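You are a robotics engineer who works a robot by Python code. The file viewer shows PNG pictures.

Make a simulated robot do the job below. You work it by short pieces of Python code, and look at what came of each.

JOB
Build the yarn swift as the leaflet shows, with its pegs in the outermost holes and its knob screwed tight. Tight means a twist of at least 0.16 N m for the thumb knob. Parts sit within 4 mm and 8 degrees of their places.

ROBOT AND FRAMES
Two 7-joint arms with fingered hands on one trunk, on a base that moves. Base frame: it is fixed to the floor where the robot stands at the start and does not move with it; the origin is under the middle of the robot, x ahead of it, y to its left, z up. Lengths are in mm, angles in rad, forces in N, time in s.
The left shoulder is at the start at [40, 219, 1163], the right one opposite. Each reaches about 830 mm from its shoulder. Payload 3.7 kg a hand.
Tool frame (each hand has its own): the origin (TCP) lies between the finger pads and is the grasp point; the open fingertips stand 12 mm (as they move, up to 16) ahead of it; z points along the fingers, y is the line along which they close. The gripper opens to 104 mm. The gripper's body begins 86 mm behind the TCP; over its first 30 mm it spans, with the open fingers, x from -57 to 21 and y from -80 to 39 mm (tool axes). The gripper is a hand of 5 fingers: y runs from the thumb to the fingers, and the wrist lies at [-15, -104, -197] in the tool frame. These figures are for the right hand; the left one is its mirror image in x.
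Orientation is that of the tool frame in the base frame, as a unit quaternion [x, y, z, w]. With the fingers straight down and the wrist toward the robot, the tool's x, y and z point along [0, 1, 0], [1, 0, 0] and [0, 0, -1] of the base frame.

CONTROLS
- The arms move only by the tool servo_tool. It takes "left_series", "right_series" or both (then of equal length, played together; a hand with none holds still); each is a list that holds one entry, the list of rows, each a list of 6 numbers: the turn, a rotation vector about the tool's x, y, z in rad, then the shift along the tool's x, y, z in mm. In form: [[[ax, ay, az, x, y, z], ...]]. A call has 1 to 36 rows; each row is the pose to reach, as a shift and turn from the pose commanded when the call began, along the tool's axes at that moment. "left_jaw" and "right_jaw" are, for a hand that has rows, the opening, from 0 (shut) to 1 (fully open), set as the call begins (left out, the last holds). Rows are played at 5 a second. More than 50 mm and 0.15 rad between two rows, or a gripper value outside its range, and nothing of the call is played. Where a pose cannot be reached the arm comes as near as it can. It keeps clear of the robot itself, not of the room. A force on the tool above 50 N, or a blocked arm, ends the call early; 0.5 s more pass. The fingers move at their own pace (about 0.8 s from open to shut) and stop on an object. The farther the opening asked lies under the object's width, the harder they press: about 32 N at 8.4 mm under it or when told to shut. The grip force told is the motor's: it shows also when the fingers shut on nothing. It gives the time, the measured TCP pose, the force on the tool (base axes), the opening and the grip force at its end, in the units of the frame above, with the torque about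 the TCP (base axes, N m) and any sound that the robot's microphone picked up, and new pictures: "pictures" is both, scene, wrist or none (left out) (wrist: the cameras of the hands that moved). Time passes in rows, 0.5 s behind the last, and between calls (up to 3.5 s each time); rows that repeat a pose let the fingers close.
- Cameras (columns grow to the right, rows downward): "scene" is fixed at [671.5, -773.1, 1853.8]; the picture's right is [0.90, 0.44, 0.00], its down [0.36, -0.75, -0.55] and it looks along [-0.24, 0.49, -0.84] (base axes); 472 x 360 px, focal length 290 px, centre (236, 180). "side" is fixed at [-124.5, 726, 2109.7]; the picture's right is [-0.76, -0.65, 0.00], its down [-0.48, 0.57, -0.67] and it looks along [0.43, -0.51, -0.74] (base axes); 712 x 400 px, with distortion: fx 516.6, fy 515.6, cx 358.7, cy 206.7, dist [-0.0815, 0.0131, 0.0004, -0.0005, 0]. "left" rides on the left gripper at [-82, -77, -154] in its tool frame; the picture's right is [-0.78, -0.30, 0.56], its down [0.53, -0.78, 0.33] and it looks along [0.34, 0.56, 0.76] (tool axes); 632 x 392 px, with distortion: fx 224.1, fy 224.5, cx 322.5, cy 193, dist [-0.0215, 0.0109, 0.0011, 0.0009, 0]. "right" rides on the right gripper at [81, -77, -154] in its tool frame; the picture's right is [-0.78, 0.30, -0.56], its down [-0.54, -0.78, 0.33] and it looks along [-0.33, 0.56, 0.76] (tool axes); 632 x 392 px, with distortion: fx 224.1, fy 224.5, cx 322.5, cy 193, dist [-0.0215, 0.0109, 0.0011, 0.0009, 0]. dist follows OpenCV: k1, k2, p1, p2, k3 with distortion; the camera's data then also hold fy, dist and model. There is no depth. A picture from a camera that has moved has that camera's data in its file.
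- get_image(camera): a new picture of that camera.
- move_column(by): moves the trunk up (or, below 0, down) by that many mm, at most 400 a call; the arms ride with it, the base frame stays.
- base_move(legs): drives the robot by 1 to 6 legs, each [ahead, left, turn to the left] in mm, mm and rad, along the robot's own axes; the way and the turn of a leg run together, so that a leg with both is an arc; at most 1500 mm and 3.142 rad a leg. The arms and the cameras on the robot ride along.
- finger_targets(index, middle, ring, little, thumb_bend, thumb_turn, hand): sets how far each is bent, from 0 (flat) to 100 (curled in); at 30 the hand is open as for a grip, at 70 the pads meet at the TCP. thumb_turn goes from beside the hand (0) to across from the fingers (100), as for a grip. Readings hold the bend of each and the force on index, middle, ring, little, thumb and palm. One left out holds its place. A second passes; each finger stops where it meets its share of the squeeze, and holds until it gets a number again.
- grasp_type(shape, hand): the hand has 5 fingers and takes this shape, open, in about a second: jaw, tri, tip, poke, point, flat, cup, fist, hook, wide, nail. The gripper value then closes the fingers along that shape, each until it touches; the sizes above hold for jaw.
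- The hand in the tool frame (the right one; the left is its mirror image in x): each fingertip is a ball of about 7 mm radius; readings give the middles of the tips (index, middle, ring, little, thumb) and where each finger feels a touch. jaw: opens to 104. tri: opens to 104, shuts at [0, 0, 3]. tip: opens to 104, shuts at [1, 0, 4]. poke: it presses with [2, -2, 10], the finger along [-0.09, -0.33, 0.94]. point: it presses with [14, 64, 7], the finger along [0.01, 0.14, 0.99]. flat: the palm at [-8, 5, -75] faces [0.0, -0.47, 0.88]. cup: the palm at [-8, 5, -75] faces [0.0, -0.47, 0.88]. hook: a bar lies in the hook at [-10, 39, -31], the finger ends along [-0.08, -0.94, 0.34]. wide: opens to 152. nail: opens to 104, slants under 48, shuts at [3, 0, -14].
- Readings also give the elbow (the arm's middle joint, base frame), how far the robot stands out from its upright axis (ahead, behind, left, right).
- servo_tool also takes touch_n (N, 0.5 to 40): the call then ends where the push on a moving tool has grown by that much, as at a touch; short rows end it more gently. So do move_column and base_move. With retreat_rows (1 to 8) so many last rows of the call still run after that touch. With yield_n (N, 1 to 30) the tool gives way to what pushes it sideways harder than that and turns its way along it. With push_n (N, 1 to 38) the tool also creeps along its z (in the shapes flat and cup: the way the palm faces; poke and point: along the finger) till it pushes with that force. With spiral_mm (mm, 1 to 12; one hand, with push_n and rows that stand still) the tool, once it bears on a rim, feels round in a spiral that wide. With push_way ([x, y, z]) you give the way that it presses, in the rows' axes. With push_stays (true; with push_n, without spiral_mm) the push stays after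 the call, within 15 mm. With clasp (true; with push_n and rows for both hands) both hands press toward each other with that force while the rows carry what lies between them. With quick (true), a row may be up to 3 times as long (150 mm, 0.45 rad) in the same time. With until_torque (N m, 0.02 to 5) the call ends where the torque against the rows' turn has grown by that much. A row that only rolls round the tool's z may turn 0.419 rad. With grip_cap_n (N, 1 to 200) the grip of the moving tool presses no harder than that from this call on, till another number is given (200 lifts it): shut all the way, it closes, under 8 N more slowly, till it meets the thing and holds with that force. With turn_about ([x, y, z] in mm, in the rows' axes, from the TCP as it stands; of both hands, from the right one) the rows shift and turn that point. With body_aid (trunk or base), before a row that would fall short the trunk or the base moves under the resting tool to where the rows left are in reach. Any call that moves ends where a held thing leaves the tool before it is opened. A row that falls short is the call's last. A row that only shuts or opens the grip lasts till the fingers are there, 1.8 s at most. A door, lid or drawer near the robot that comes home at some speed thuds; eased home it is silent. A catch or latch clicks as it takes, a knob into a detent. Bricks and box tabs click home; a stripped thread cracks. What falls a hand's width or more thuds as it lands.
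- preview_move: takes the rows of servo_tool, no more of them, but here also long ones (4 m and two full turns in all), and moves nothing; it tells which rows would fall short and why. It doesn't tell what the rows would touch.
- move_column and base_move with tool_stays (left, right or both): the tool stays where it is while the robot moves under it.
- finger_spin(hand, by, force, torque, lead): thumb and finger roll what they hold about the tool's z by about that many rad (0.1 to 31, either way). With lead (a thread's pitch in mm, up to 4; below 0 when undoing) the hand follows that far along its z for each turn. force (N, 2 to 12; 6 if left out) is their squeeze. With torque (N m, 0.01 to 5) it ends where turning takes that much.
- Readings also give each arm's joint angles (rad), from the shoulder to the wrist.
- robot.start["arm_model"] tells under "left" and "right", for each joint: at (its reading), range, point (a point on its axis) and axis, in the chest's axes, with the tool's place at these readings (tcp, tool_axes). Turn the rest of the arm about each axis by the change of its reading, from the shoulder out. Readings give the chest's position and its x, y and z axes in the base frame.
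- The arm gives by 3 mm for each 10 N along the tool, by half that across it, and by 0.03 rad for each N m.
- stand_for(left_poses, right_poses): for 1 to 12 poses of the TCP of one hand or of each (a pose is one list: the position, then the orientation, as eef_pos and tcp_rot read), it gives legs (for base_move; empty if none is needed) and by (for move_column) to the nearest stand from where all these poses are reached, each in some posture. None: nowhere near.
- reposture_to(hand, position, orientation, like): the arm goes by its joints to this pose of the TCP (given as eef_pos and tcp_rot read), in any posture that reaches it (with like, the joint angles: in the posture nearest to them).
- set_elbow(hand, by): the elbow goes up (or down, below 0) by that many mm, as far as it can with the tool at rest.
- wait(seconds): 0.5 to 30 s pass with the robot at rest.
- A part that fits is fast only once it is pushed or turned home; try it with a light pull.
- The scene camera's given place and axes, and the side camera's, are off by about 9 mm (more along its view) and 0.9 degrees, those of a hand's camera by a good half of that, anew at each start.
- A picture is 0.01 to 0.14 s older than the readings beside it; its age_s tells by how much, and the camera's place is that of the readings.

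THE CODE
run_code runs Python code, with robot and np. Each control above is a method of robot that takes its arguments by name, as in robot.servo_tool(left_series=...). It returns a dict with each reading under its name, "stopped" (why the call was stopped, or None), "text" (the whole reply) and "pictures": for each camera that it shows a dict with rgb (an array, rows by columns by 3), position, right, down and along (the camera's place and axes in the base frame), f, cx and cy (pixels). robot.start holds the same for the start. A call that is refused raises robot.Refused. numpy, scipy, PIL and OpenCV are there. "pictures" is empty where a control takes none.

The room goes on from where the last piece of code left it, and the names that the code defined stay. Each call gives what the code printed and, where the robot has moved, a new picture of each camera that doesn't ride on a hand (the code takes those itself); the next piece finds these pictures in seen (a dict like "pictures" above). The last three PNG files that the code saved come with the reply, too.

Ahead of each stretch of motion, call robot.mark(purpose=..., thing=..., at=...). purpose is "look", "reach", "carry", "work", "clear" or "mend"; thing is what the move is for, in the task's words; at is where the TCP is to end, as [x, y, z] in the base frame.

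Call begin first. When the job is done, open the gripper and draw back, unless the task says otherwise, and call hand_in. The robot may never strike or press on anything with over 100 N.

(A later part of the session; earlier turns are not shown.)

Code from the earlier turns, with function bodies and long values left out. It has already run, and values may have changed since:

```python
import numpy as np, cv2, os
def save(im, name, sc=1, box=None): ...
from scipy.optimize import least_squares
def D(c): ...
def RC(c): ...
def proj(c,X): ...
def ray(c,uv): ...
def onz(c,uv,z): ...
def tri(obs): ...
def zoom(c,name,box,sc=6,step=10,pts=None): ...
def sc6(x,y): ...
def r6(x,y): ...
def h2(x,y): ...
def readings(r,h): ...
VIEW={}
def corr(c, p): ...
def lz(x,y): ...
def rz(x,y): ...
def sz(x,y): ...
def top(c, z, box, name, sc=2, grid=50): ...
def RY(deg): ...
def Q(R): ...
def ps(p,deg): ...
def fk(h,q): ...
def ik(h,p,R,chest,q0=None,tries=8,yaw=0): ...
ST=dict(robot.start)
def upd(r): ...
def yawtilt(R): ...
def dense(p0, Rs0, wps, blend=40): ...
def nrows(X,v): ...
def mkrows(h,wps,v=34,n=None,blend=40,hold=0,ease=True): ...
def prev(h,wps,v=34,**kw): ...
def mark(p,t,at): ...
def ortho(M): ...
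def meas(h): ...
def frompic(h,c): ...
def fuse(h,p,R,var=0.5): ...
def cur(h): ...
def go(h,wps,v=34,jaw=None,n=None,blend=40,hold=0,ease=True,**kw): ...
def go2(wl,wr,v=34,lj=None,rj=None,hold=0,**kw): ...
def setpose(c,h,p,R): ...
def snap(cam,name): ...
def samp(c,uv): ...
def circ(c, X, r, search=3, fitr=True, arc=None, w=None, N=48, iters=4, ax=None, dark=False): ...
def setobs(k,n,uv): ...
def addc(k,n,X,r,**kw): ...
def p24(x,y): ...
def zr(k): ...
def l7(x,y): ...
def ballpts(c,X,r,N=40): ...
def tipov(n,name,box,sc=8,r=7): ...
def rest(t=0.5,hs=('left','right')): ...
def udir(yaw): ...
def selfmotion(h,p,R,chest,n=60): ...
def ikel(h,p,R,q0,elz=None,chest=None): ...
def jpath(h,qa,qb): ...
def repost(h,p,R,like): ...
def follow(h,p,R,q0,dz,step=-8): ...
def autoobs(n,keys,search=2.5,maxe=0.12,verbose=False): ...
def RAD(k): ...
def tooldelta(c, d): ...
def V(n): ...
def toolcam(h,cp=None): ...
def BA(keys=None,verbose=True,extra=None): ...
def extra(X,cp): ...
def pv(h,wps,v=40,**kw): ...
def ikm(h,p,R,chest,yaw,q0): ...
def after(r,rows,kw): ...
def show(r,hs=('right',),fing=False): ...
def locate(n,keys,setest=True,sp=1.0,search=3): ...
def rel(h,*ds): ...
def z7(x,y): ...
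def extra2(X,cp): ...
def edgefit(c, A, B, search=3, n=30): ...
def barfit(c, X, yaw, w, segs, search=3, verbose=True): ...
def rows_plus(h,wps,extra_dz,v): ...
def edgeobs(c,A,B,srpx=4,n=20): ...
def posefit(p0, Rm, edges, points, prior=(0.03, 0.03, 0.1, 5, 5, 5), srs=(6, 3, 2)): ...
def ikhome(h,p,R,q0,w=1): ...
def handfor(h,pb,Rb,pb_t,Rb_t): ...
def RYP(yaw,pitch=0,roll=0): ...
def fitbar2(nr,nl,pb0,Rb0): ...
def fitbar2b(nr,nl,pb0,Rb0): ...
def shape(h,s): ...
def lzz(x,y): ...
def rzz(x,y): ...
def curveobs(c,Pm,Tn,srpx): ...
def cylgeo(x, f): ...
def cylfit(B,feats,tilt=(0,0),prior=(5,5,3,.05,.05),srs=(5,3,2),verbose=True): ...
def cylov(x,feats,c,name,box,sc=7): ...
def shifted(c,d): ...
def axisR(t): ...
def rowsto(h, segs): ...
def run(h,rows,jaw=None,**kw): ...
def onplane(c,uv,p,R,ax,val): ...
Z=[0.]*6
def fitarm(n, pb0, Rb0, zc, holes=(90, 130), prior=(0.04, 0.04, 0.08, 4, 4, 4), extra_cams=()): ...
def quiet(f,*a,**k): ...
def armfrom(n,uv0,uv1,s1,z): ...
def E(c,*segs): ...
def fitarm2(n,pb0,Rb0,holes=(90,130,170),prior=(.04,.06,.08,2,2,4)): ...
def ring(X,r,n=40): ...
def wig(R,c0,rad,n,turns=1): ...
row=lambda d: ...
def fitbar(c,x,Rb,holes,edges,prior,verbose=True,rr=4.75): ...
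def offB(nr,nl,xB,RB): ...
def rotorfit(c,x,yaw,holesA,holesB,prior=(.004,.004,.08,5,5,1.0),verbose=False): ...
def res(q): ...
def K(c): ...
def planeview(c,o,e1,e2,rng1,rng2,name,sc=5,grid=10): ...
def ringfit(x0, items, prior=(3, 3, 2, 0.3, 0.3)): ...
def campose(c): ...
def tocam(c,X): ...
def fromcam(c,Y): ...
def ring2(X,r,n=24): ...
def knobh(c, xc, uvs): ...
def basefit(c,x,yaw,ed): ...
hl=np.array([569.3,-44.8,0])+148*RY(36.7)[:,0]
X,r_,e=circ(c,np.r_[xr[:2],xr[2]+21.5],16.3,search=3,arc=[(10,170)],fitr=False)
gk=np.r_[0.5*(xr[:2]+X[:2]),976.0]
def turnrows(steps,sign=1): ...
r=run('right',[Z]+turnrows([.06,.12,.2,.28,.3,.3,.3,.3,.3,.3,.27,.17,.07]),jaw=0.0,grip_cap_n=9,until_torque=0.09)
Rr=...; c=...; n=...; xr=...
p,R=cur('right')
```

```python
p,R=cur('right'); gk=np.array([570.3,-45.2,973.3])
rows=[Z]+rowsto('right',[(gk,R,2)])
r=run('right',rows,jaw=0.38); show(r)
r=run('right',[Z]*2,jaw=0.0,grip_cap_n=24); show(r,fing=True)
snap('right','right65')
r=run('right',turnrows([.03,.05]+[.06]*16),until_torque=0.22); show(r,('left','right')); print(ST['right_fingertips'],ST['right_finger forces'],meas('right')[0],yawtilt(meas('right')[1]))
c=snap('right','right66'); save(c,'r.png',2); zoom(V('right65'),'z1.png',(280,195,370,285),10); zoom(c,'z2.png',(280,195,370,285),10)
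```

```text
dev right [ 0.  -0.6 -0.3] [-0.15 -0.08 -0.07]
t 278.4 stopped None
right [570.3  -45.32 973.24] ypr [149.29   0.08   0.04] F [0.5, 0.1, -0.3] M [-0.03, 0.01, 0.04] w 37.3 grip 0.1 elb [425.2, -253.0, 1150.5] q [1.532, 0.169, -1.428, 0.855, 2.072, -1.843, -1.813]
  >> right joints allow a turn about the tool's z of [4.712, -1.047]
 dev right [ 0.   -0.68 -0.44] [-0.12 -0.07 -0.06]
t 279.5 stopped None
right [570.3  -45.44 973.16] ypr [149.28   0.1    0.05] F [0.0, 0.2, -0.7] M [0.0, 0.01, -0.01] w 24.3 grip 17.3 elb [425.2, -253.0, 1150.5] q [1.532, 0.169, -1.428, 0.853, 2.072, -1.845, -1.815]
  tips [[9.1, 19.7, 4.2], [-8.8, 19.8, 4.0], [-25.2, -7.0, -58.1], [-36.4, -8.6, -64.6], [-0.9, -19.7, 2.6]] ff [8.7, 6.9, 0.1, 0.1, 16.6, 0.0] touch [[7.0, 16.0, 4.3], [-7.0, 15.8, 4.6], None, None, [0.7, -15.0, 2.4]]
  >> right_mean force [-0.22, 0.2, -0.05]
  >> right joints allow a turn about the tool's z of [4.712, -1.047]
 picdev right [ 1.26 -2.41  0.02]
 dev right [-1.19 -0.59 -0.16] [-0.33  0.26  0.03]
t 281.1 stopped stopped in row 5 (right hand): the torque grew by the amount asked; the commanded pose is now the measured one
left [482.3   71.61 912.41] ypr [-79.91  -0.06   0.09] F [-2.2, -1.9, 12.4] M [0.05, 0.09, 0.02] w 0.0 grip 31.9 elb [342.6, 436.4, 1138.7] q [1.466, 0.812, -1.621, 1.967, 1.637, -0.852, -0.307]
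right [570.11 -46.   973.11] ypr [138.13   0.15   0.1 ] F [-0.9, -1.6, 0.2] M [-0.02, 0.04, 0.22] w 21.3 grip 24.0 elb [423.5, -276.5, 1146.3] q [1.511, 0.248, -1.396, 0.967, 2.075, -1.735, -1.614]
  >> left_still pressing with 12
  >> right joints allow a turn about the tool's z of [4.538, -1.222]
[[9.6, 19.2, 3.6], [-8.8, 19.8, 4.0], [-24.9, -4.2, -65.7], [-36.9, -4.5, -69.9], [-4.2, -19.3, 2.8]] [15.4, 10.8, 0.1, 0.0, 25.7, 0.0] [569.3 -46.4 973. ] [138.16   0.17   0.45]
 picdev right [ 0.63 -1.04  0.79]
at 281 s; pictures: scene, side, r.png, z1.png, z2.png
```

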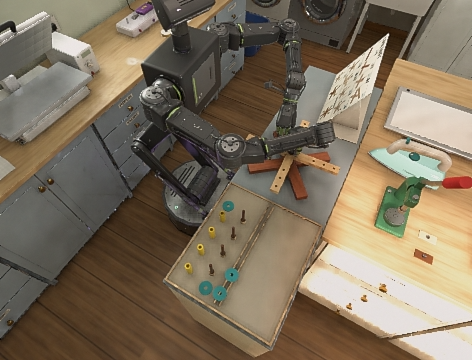

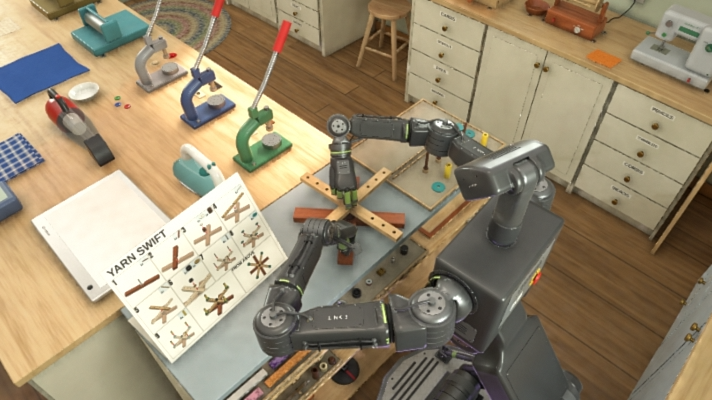

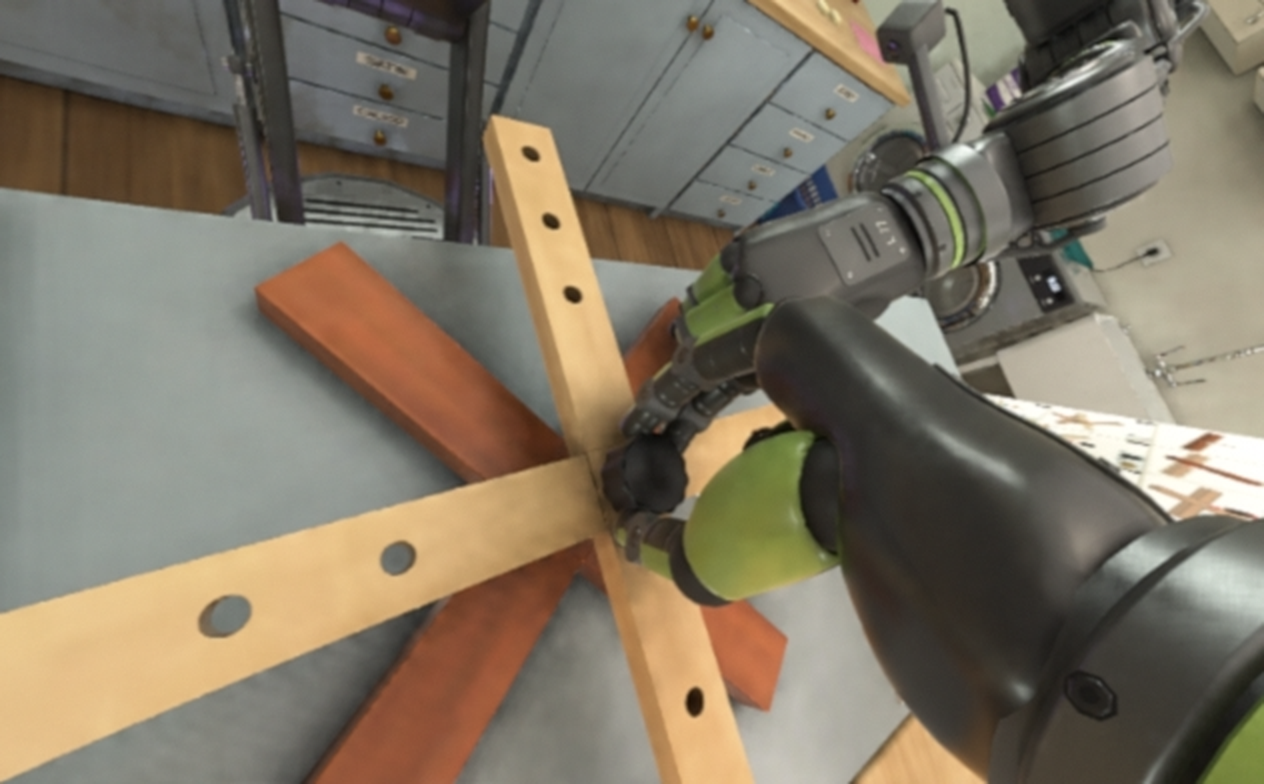

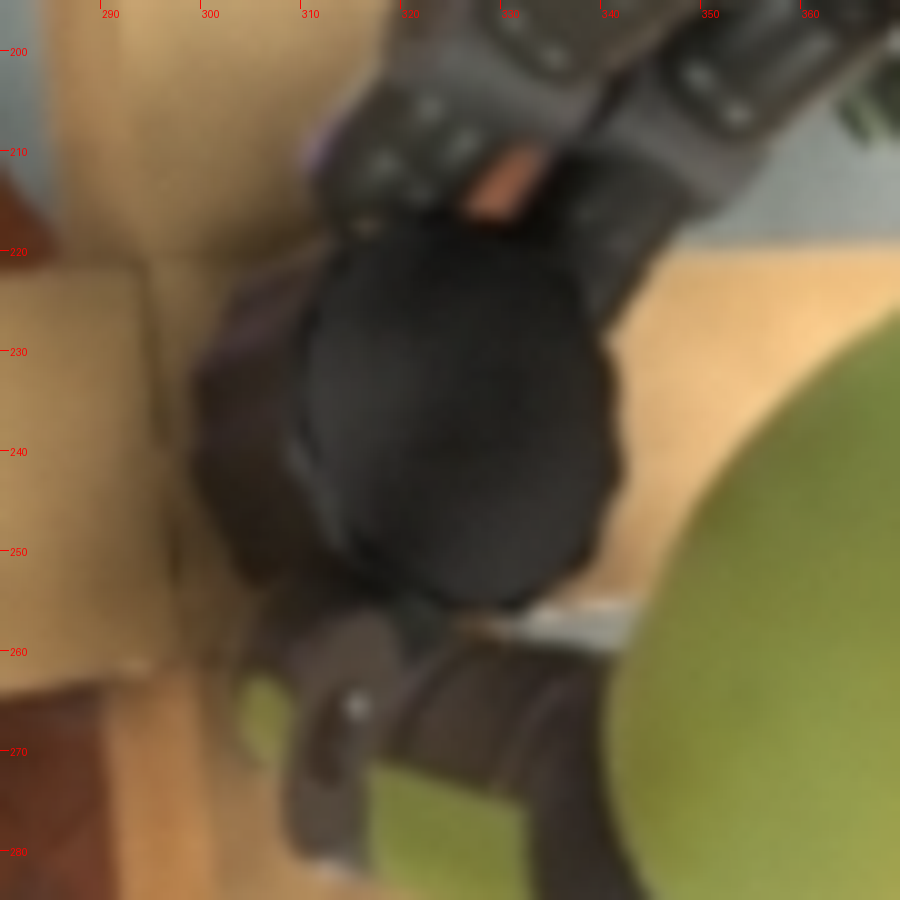

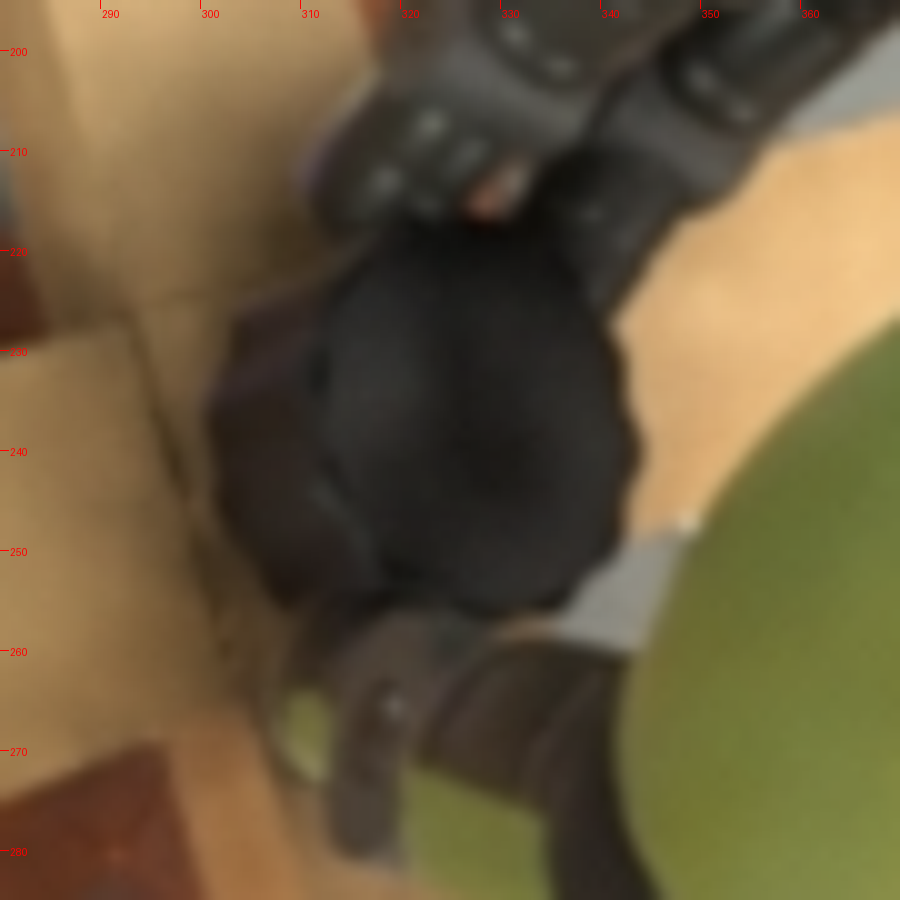

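```python
c=V('right66')
xr,Rr,n=rotorfit(c,(570.5,-45.5,957.7),0.5,(-90,-130),(90,130,170,-90),prior=(.006,.006,.08,5,5,3)); print(xr,yawtilt(Rr),n)
edb=[((-60,22),(-165,22)),((-60,-22),(-165,-22)),((-170,-18),(-170,18))]
xb,Rb=posefit(np.r_[xr[:2],902.3],RY(-53.4),E(c,*edb),[(c,(0,0,0),proj(c,np.r_[xr[:2],902.3])[0],.3)],prior=(.004,.004,.05,2,2,1.0),srs=(5,3,2)); print(xb,yawtilt(Rb))
print([onz(c,np.array(uv)/2,902.3) for uv in ((341,242),(255,289),(787,638),(770,709))])
```

```text
[571.14 -44.93 958.01] [0.46 0.37 0.05] 6
  e [-60.  22.   0.] [-165.   22.    0.] 20 -0.22 0.22
  e [-60. -22.   0.] [-165.  -22.    0.] 20 0.21 0.24
  e [-170.  -18.    0.] [-170.   18.    0.] 20 -0.03 0.07
  p (0, 0, 0) [ 0.07 -0.2 ]
[570.96 -44.55 901.83] [-53.92  -0.06   0.04]
[array([ 422.04, -127.93,  902.3 ]), array([ 447.65, -162.08,  902.3 ]), array([695.02,  73.76, 902.3 ]), array([720.47,  41.15, 902.3 ])]
at 281 s; pictures: none, as the robot has not moved
```

```python
P1=np.array([511.5,-365.7,0.])
for nm,f in (('right54','z1.png'),('right44','z2.png')):
    c=V(nm); pts=np.vstack([ring(P1+[0,0,888.4],9.5,24),ring(P1+[0,0,900.4],9.5,24),ring(P1+[0,0,903.5],7,24),ring(P1+[0,0,973.9],4.8,12)])
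    m=proj(c,P1+[0,0,915])[0]
    im=dict(c); im['rgb']=(255*(np.asarray(c['rgb'])/255.)**0.7).astype(np.uint8)
    zoom(im,f,(m[0]-35,m[1]-30,m[0]+35,m[1]+30),14,pts=proj(c,pts))
save(V('sideX'),'z3.png',6,box=(300,180,560,360)) if False else None
for nm in VIEW:
    if nm.startswith('left') and nm[4:].isdigit() and int(nm[4:])<10: print(nm,V(nm)['position'].round(0))
```

```text
left0 [ 348. -132. 1336.]
left1 [ 420. -132. 1335.]
left2 [ 368.   22. 1119.]
left3 [ 463.    4. 1055.]
left4 [ 463.    4. 1053.]
left5 [ 555.   29. 1053.]
left6 [ 555.   29. 1052.]
left7 [ 555.   29. 1051.]
left8 [ 555.   29. 1051.]
left9 [ 555.   29. 1051.]
at 281 s; pictures: z1.png, z2.png
```

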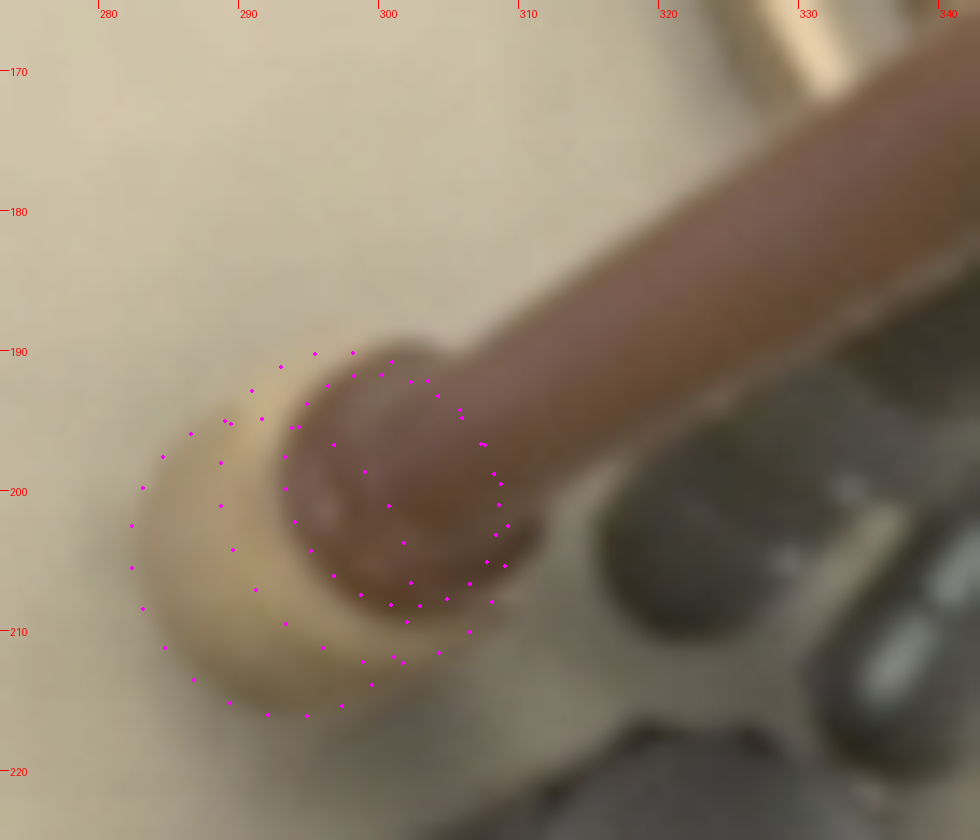

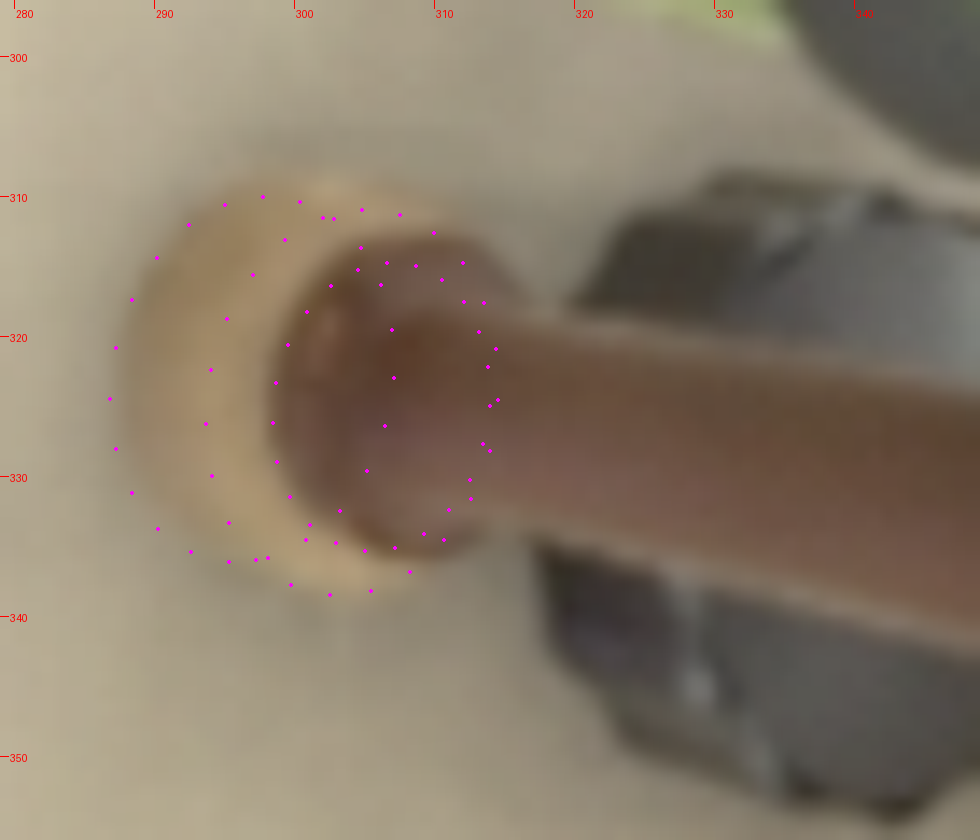

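```python
p,R=cur('right')
mark('clear','thumb knob',list(p+[0,0,35]))
r=run('right',[Z]*2,jaw=0.42); show(r)
c=snap('right','right67'); zoom(c,'z1.png',(280,195,370,285),8)
PEG=[np.array([511.45,-365.7]),np.array([507.9,-435.35]),np.array([504.0,-504.8]),np.array([500.3,-574.9])]
g=np.r_[PEG[0],922.]; Rp=RY(33)
wps=[(p+[0,0,40],R,15),((530,-260,1015),RY(60),60),(g+[0,0,85],Rp,18),(g,Rp)]
print(rows_plus('right',wps,3,36))
rows=np.array(mkrows('right',wps,36)); print(np.round([p+R@rw[3:] for rw in rows[-9:]],1))
```

```text
dev right [ 0.04 -0.05 -1.2 ] [-0.16 -0.01 -0.24]
t 282.3 stopped None
right [570.27 -46.26 973.05] ypr [138.11   0.17   0.15] F [-0.6, 0.3, -0.6] M [0.02, -0.01, -0.01] w 42.9 grip 0.0 elb [423.5, -276.5, 1146.3] q [1.511, 0.25, -1.395, 0.972, 2.075, -1.728, -1.607]
  >> right_mean force [-0.77, -0.62, -0.03]
  >> right joints allow a turn about the tool's z of [4.538, -1.222]
 picdev right [ 2.02 -1.8   0.46]
('every row is in reach', 22)
[[ 528.7 -267.1 1013.9]
 [ 524.8 -289.3 1012.7]
 [ 520.7 -312.5 1010.9]
 [ 516.7 -335.8 1009.1]
 [ 512.6 -359.  1006.1]
 [ 511.5 -365.5  974.7]
 [ 511.5 -365.4  945.4]
 [ 511.5 -365.4  927.7]
 [ 511.5 -365.4  921.9]]
at 282 s; pictures: scene, side, z1.png
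```

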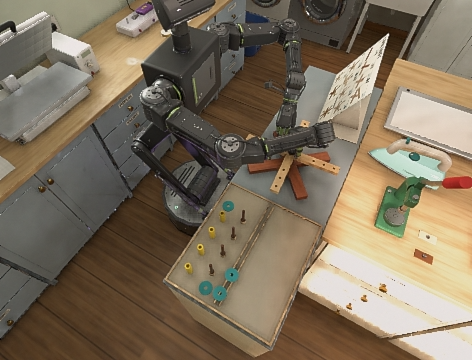

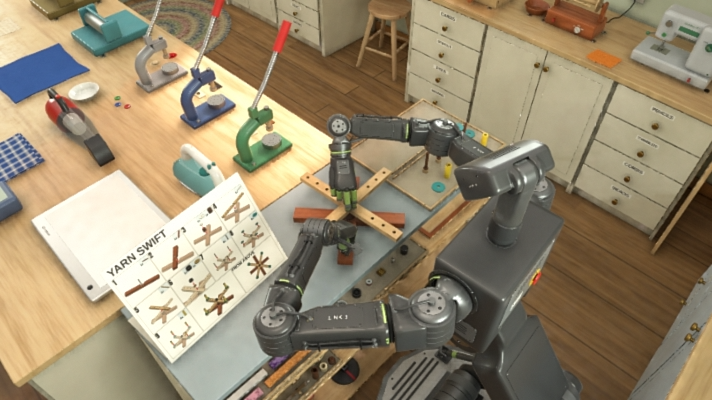

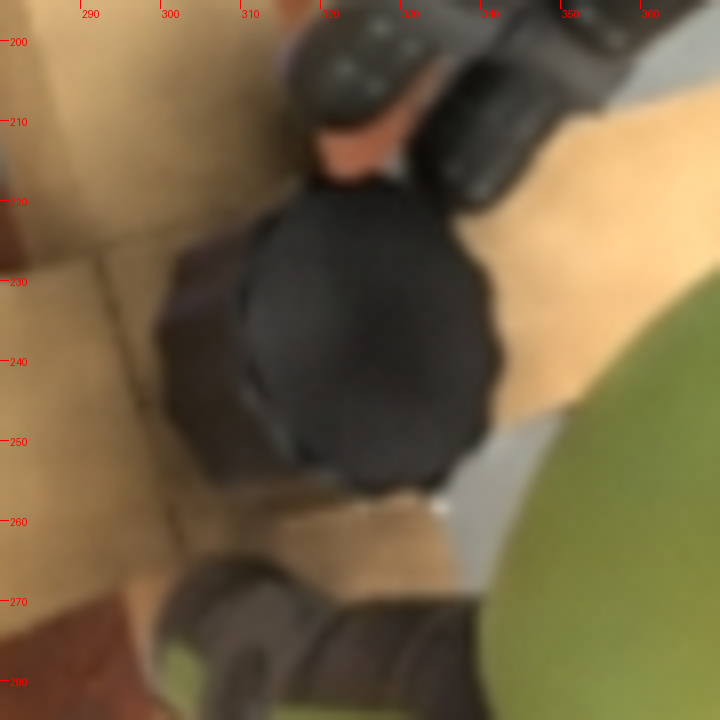

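```python
mark('reach','peg',list(g))
wps=[(p+[0,0,40],R,15),((530,-260,1022),RY(55),60),(g+[0,0,98],Rp,18),(g,Rp)]
r=go('right',wps,v=34); show(r,fing=True)
c=snap('right','right68'); c=V('right68')
def pegpts(B,a=np.array([0,0,1.])):
    # B: middle of the collar's underside
    Ra=axisR(a[:2]/a[2]); o=[]
    for h,rr,n in ((-13.5,4.6,12),(0,8,20),(3,8,20),(71,4.9,12)): o.append(B+(ring((0,0,h),rr,n)@Ra.T))
    return np.vstack(o)
def bright(c,g=0.65):
    im=dict(c); im['rgb']=(255*(np.asarray(c['rgb'])/255.)**g).astype(np.uint8); return im
zoom(bright(c),'z1.png',(280,190,400,280),8,pts=proj(c,pegpts(np.r_[PEG[0],903.])))
```

```text
dev right [-1.95 -0.   -0.  ] [-0.11 -0.2   0.13]
t 288.2 stopped None
right [ 510.48 -365.7   922.  ] ypr [33.07 -0.06 -0.11] F [-0.1, 1.0, -0.3] M [0.03, 0.0, 0.03] w 43.1 grip 0.0 elb [156.3, -534.4, 1151.6] q [1.326, 1.489, -1.443, 1.908, 1.635, -0.831, -0.211]
  tips [[7.5, 29.8, 4.8], [-7.7, 28.6, 4.3], [-24.5, -6.5, -55.9], [-35.7, -7.9, -62.6], [-0.3, -29.5, 3.1]] ff [0.0, 0.0, 0.0, 0.0, 0.1, 0.0] touch None
  >> right joints allow a turn about the tool's z of [2.793, -2.967]
 picdev right [-1.87 -0.91  0.12]
at 288 s; pictures: scene, side, z1.png
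```

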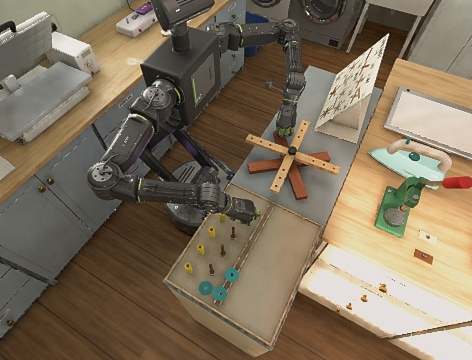

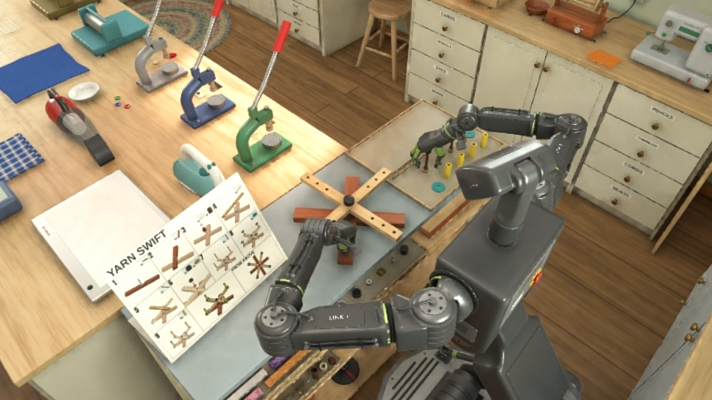

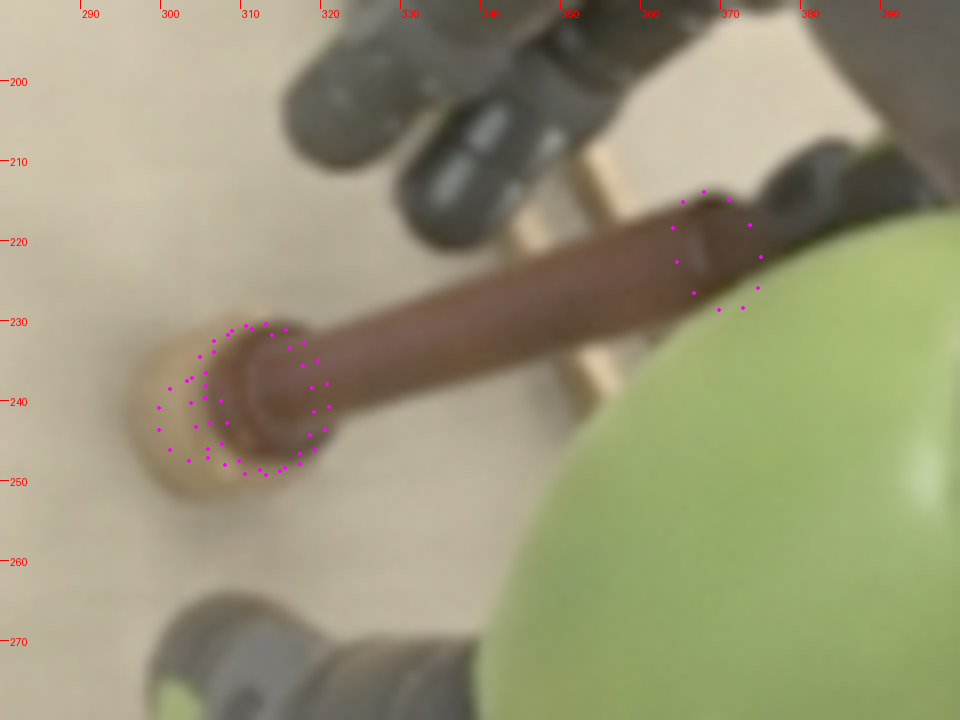

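```python
r=run('right',[Z]*2,jaw=0.0,grip_cap_n=8); show(r,fing=True)
c=snap('right','right69'); c=V('right69')
zoom(bright(c),'z1.png',(280,190,400,280),8,pts=proj(c,pegpts(np.r_[PEG[0],903.])))
```

```text
dev right [ 0.04  0.2  -0.04] [ 0.02 -0.08  0.05]
t 290.3 stopped None
right [ 509.87 -365.95  922.03] ypr [33.09 -0.05 -0.19] F [1.8, -1.2, -0.6] M [-0.01, -0.02, 0.01] w 0.2 grip 5.7 elb [156.3, -534.4, 1151.6] q [1.326, 1.489, -1.443, 1.906, 1.635, -0.829, -0.211]
  tips [[8.6, 0.6, 3.0], [-8.7, 6.9, 5.0], [-25.1, -7.6, -59.2], [-35.8, -8.0, -65.3], [0.8, -10.1, 3.1]] ff [2.5, 6.3, 0.1, 0.0, 4.4, 0.0] touch [[4.2, 0.9, 2.1], [-5.2, 4.2, 7.6], None, None, [0.0, -4.4, 2.6]]
  >> right_mean force [0.41, -0.07, 0.19]
  >> right joints allow a turn about the tool's z of [2.793, -2.967]
 picdev right [-0.84 -0.76  0.07]
at 290 s; pictures: scene, side, z1.png
```

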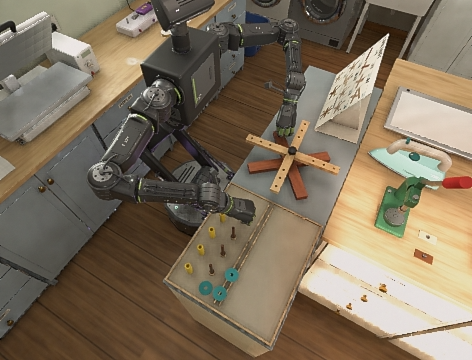

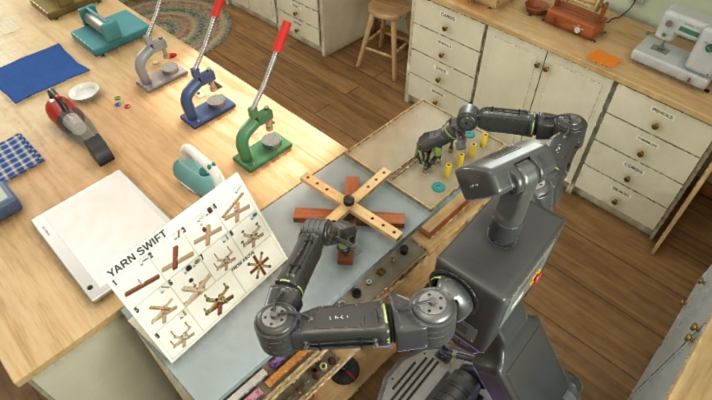

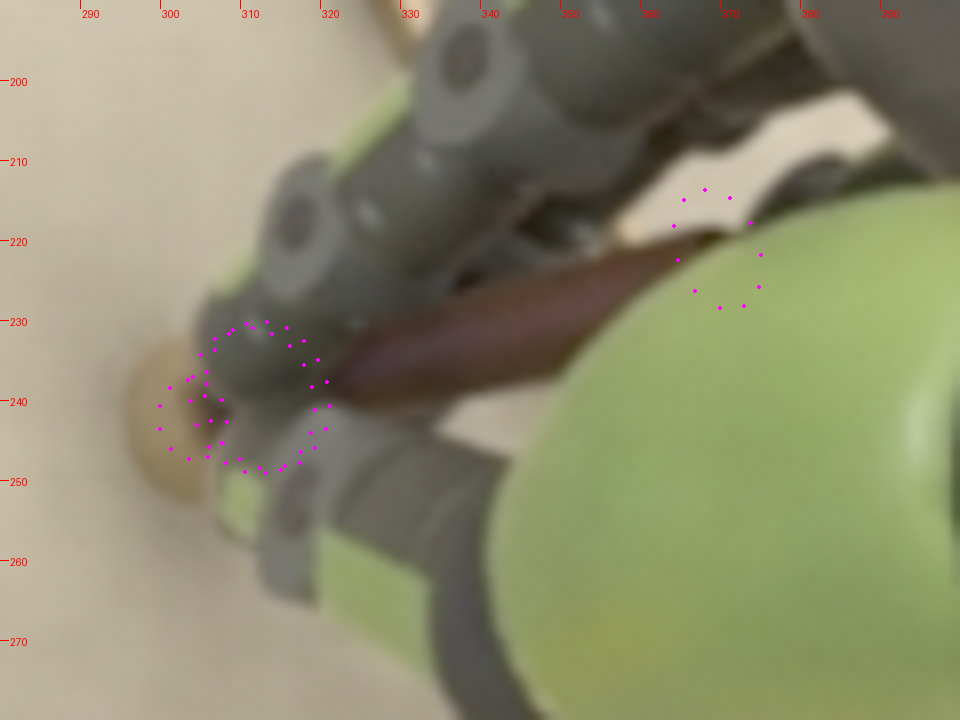

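```python
mark('carry','peg',[573,-215,977])
p,R=cur('right')
r=run('right',rowsto('right',[(p+[0,0,3],R,1),(p+[0,0,9],R,1),(p+[0,0,25],R,2),(p+[0,0,32],R,1)])); show(r,fing=True)
c=snap('right','right70'); c=V('right70'); p2,R2=cur('right')
zoom(bright(c),'z1.png',(280,190,400,280),8,pts=proj(c,pegpts(np.r_[PEG[0],903.]+p2-p)))
c=snap('left','left43'); c=V('left43'); m=proj(c,np.r_[PEG[0],950.])[0]; print(m)
zoom(bright(c),'z2.png',(m[0]-45,max(0,m[1]-40),m[0]+45,max(0,m[1]-40)+80),10,pts=proj(c,pegpts(np.r_[PEG[0],903.]+p2-p)))
```

```text
dev right [0.11 0.41 1.16] [ 0.05 -0.04  0.04]
t 291.8 stopped None
right [ 509.71 -366.03  954.27] ypr [33.1  -0.06 -0.21] F [-0.7, -0.4, 0.0] M [0.0, 0.03, 0.0] w 0.2 grip 7.3 elb [153.5, -534.3, 1155.1] q [1.374, 1.492, -1.384, 1.915, 1.665, -0.929, -0.194]
  tips [[8.5, -1.7, 2.2], [-9.0, 1.3, 2.1], [-24.9, -3.8, -65.6], [-37.0, -5.2, -71.1], [0.6, -3.8, 1.0]] ff [0.8, 2.5, 0.1, 0.0, 0.0, 0.0] touch [[5.5, 6.0, -12.3], [-4.4, 3.0, -1.0], None, None, None]
  >> right joints allow a turn about the tool's z of [2.967, -2.967]
 picdev right [0.15 0.51 0.68]
 picdev left [-0.16 -3.6  -4.09]
[258.96  -2.66]
at 292 s; pictures: scene, side, z1.png, z2.png
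```

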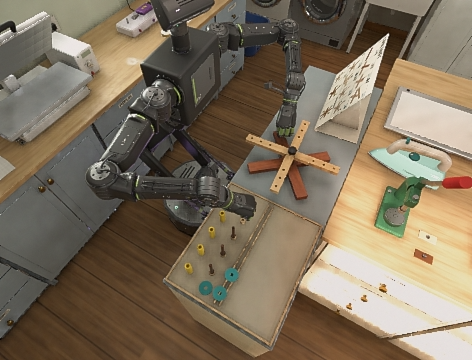

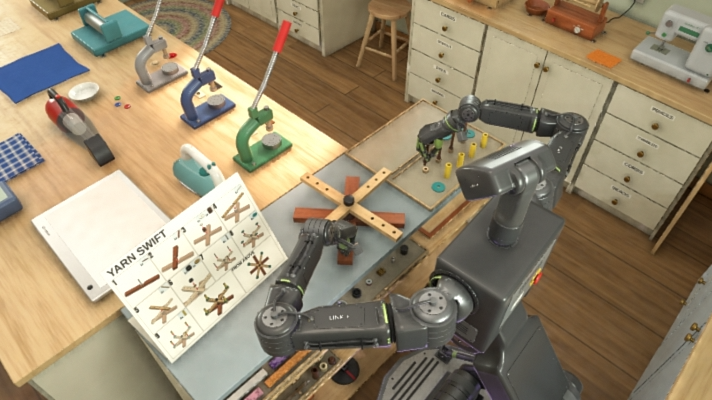

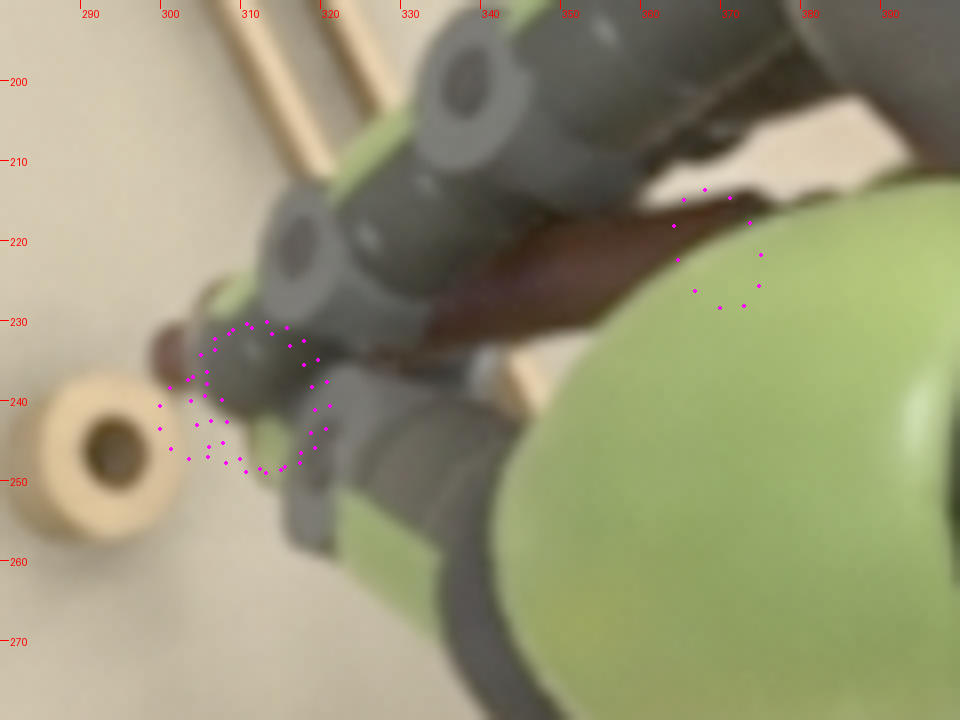

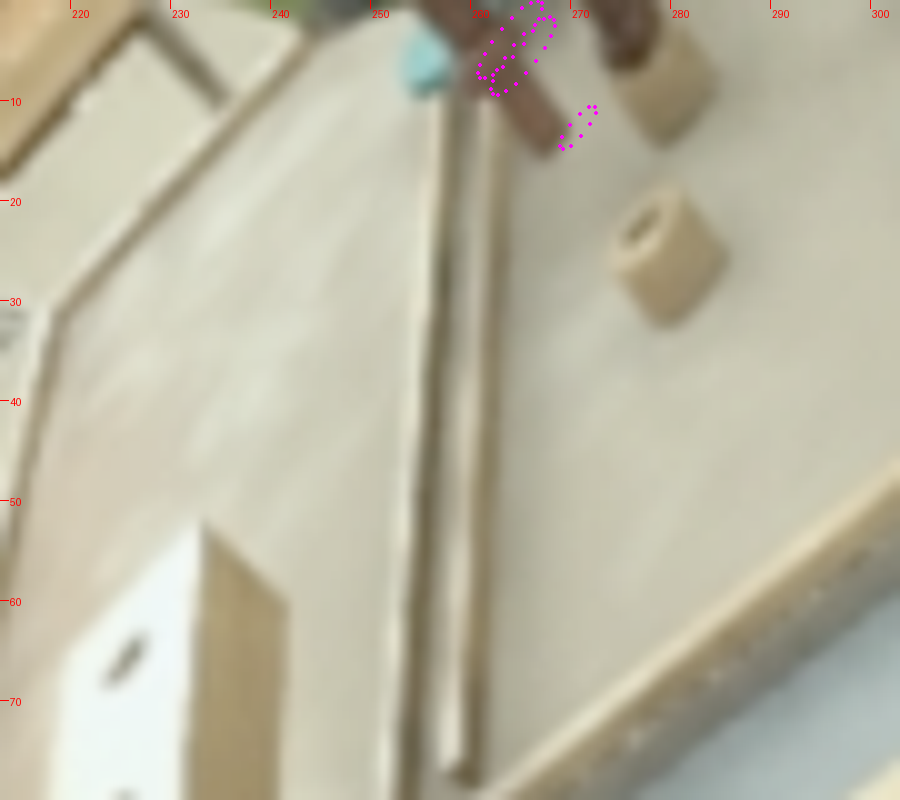

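```python
r=upd(robot.wait(seconds=1.0)); show(r,('left','right'),fing=True)
c=snap('right','right71'); c=V('right71')
zoom(bright(c),'z1.png',(280,190,400,280),8)
a=np.asarray(V('right70')['rgb']).astype(np.float32).mean(2); b=np.asarray(c['rgb']).astype(np.float32).mean(2)
for box in ((296,226,308,242),(345,210,380,235)):
    A=a[box[1]:box[3],box[0]:box[2]]; B=b[box[1]:box[3],box[0]:box[2]]
    print(box,np.abs(A-B).mean(),cv2.phaseCorrelate(A-A.mean(),B-B.mean())[0])
c=snap('left','left44'); zoom(bright(c),'z2.png',(240,0,300,40),15)
c=snap('side','sideP'); zoom(c,'z3.png',(400,120,470,190),12)
```

```text
t 292.8 stopped None
left [482.22  69.82 910.37] ypr [-79.92  -0.15   0.29] F [-0.8, -2.7, 13.6] M [0.07, -0.09, 0.01] w 0.0 grip 31.9 elb [340.8, 434.6, 1134.8] q [1.464, 0.812, -1.621, 1.965, 1.634, -0.848, -0.312]
  tips [[-4.5, -8.9, -1.4], [10.4, -6.0, -2.1], [26.8, 2.9, -1.2], [42.8, 6.8, -12.7], [0.1, 17.9, -8.5]] ff [9.1, 0.0, 5.8, 0.0, 0.0, 0.0] touch [[-7.5, -6.3, 1.5], None, [23.1, 0.8, 6.5], None, None]
right [ 509.74 -365.94  954.39] ypr [33.08 -0.06 -0.21] F [0.7, 0.0, -0.1] M [-0.02, 0.01, -0.01] w 0.2 grip 8.2 elb [153.5, -534.3, 1155.1] q [1.374, 1.492, -1.386, 1.915, 1.665, -0.929, -0.195]
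  tips [[8.0, 0.1, 3.6], [-9.9, -0.6, 2.0], [-24.9, -3.8, -65.6], [-37.0, -5.2, -71.1], [0.0, -2.3, -0.2]] ff [0.2, 0.0, 0.1, 0.0, 0.0, 0.1] touch None
  >> left_mean force [-0.54, -1.83, 12.72]
  >> left_still pressing with 12
  >> right_mean force [-0.35, -0.08, 0.01]
 picdev right [-0.02  0.23  0.54]
(296, 226, 308, 242) 36.461803 (-2.2414164917638555, -6.102114382233463)
(345, 210, 380, 235) 31.45105 (-12.523451907713401, -7.470025695707168)
at 293 s; pictures: scene, side, z1.png, z2.png, z3.png
```

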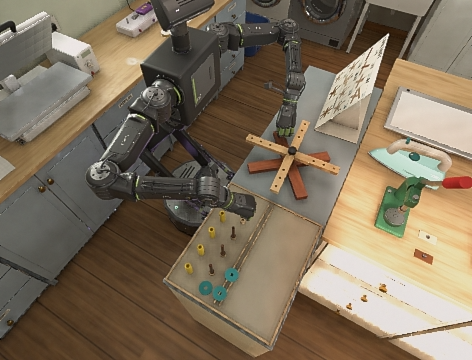

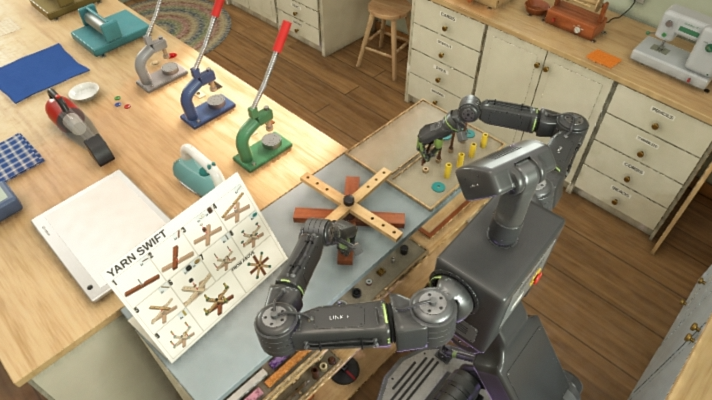

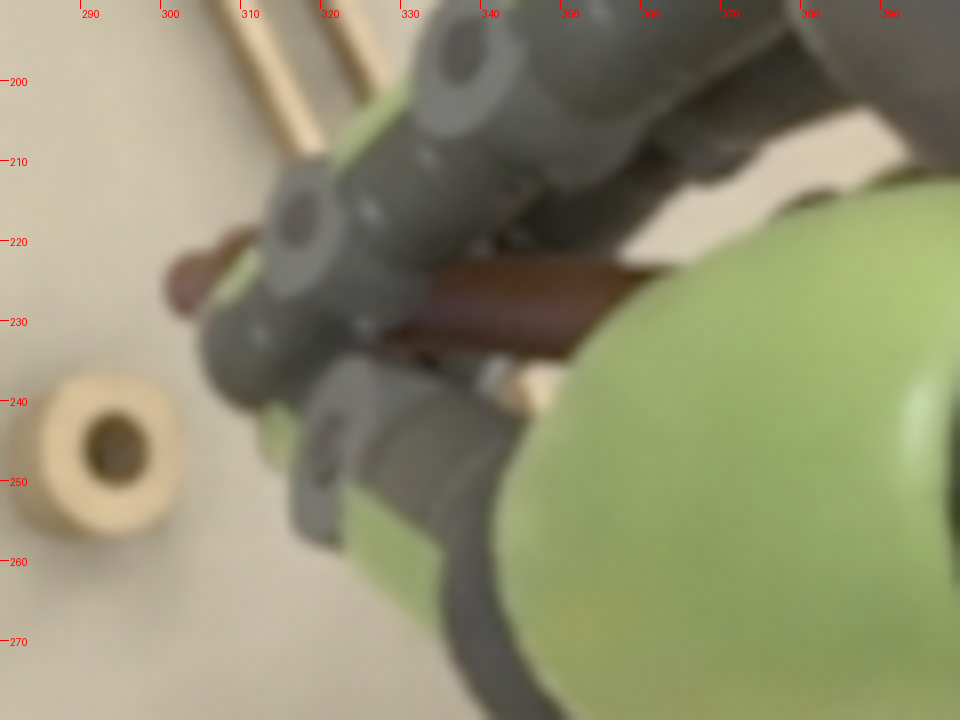

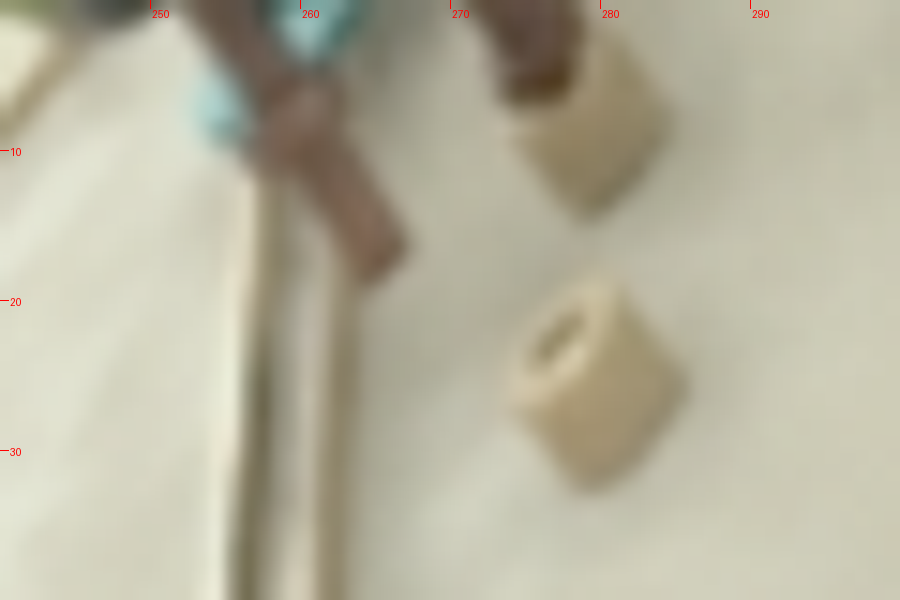

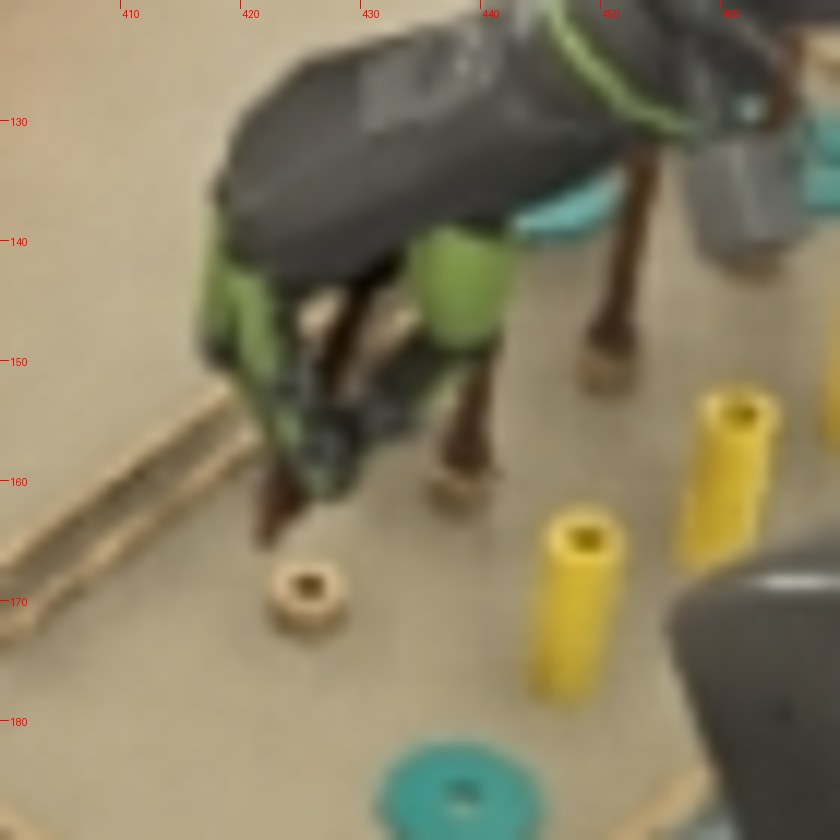

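```python
print(robot.get_image(camera='right').get('clock'))
cr=V('right71'); cl=V('left44'); cs=V('sideP')
p,R=cur('right')
# socket in each picture, for the cameras' offsets
Xs,r_,e=circ(cr,np.r_[PEG[0],901.5],4.75,search=3,dark=True); print('socket',Xs,r_,e)
print(circ(cr,np.r_[PEG[0],901.5],9.5,search=2,arc=[(-100,60)]))
print(proj(cl,np.r_[PEG[0],901.5]),proj(cs,np.r_[PEG[0],901.5]))
zoom(bright(cr),'z1.png',(290,205,380,250),12)
print(tri([(cr,np.array([294.5,246.2])),(V('right68'),np.array([311,240.5]))]))
```

```text
None
socket [ 511.78 -366.22  901.5 ] 4.621691415687724 0.026175069362651383
(array([ 511.6 , -366.35,  901.5 ]), np.float64(9.443780063992552), 0.142087135632391)
[[278.61  22.83]] [[426.07 171.4 ]]
(array([ 513.09, -366.37,  899.03]), [array([-0. , -0.1]), array([0.1, 0.2])])
at 293 s; pictures: z1.png
```

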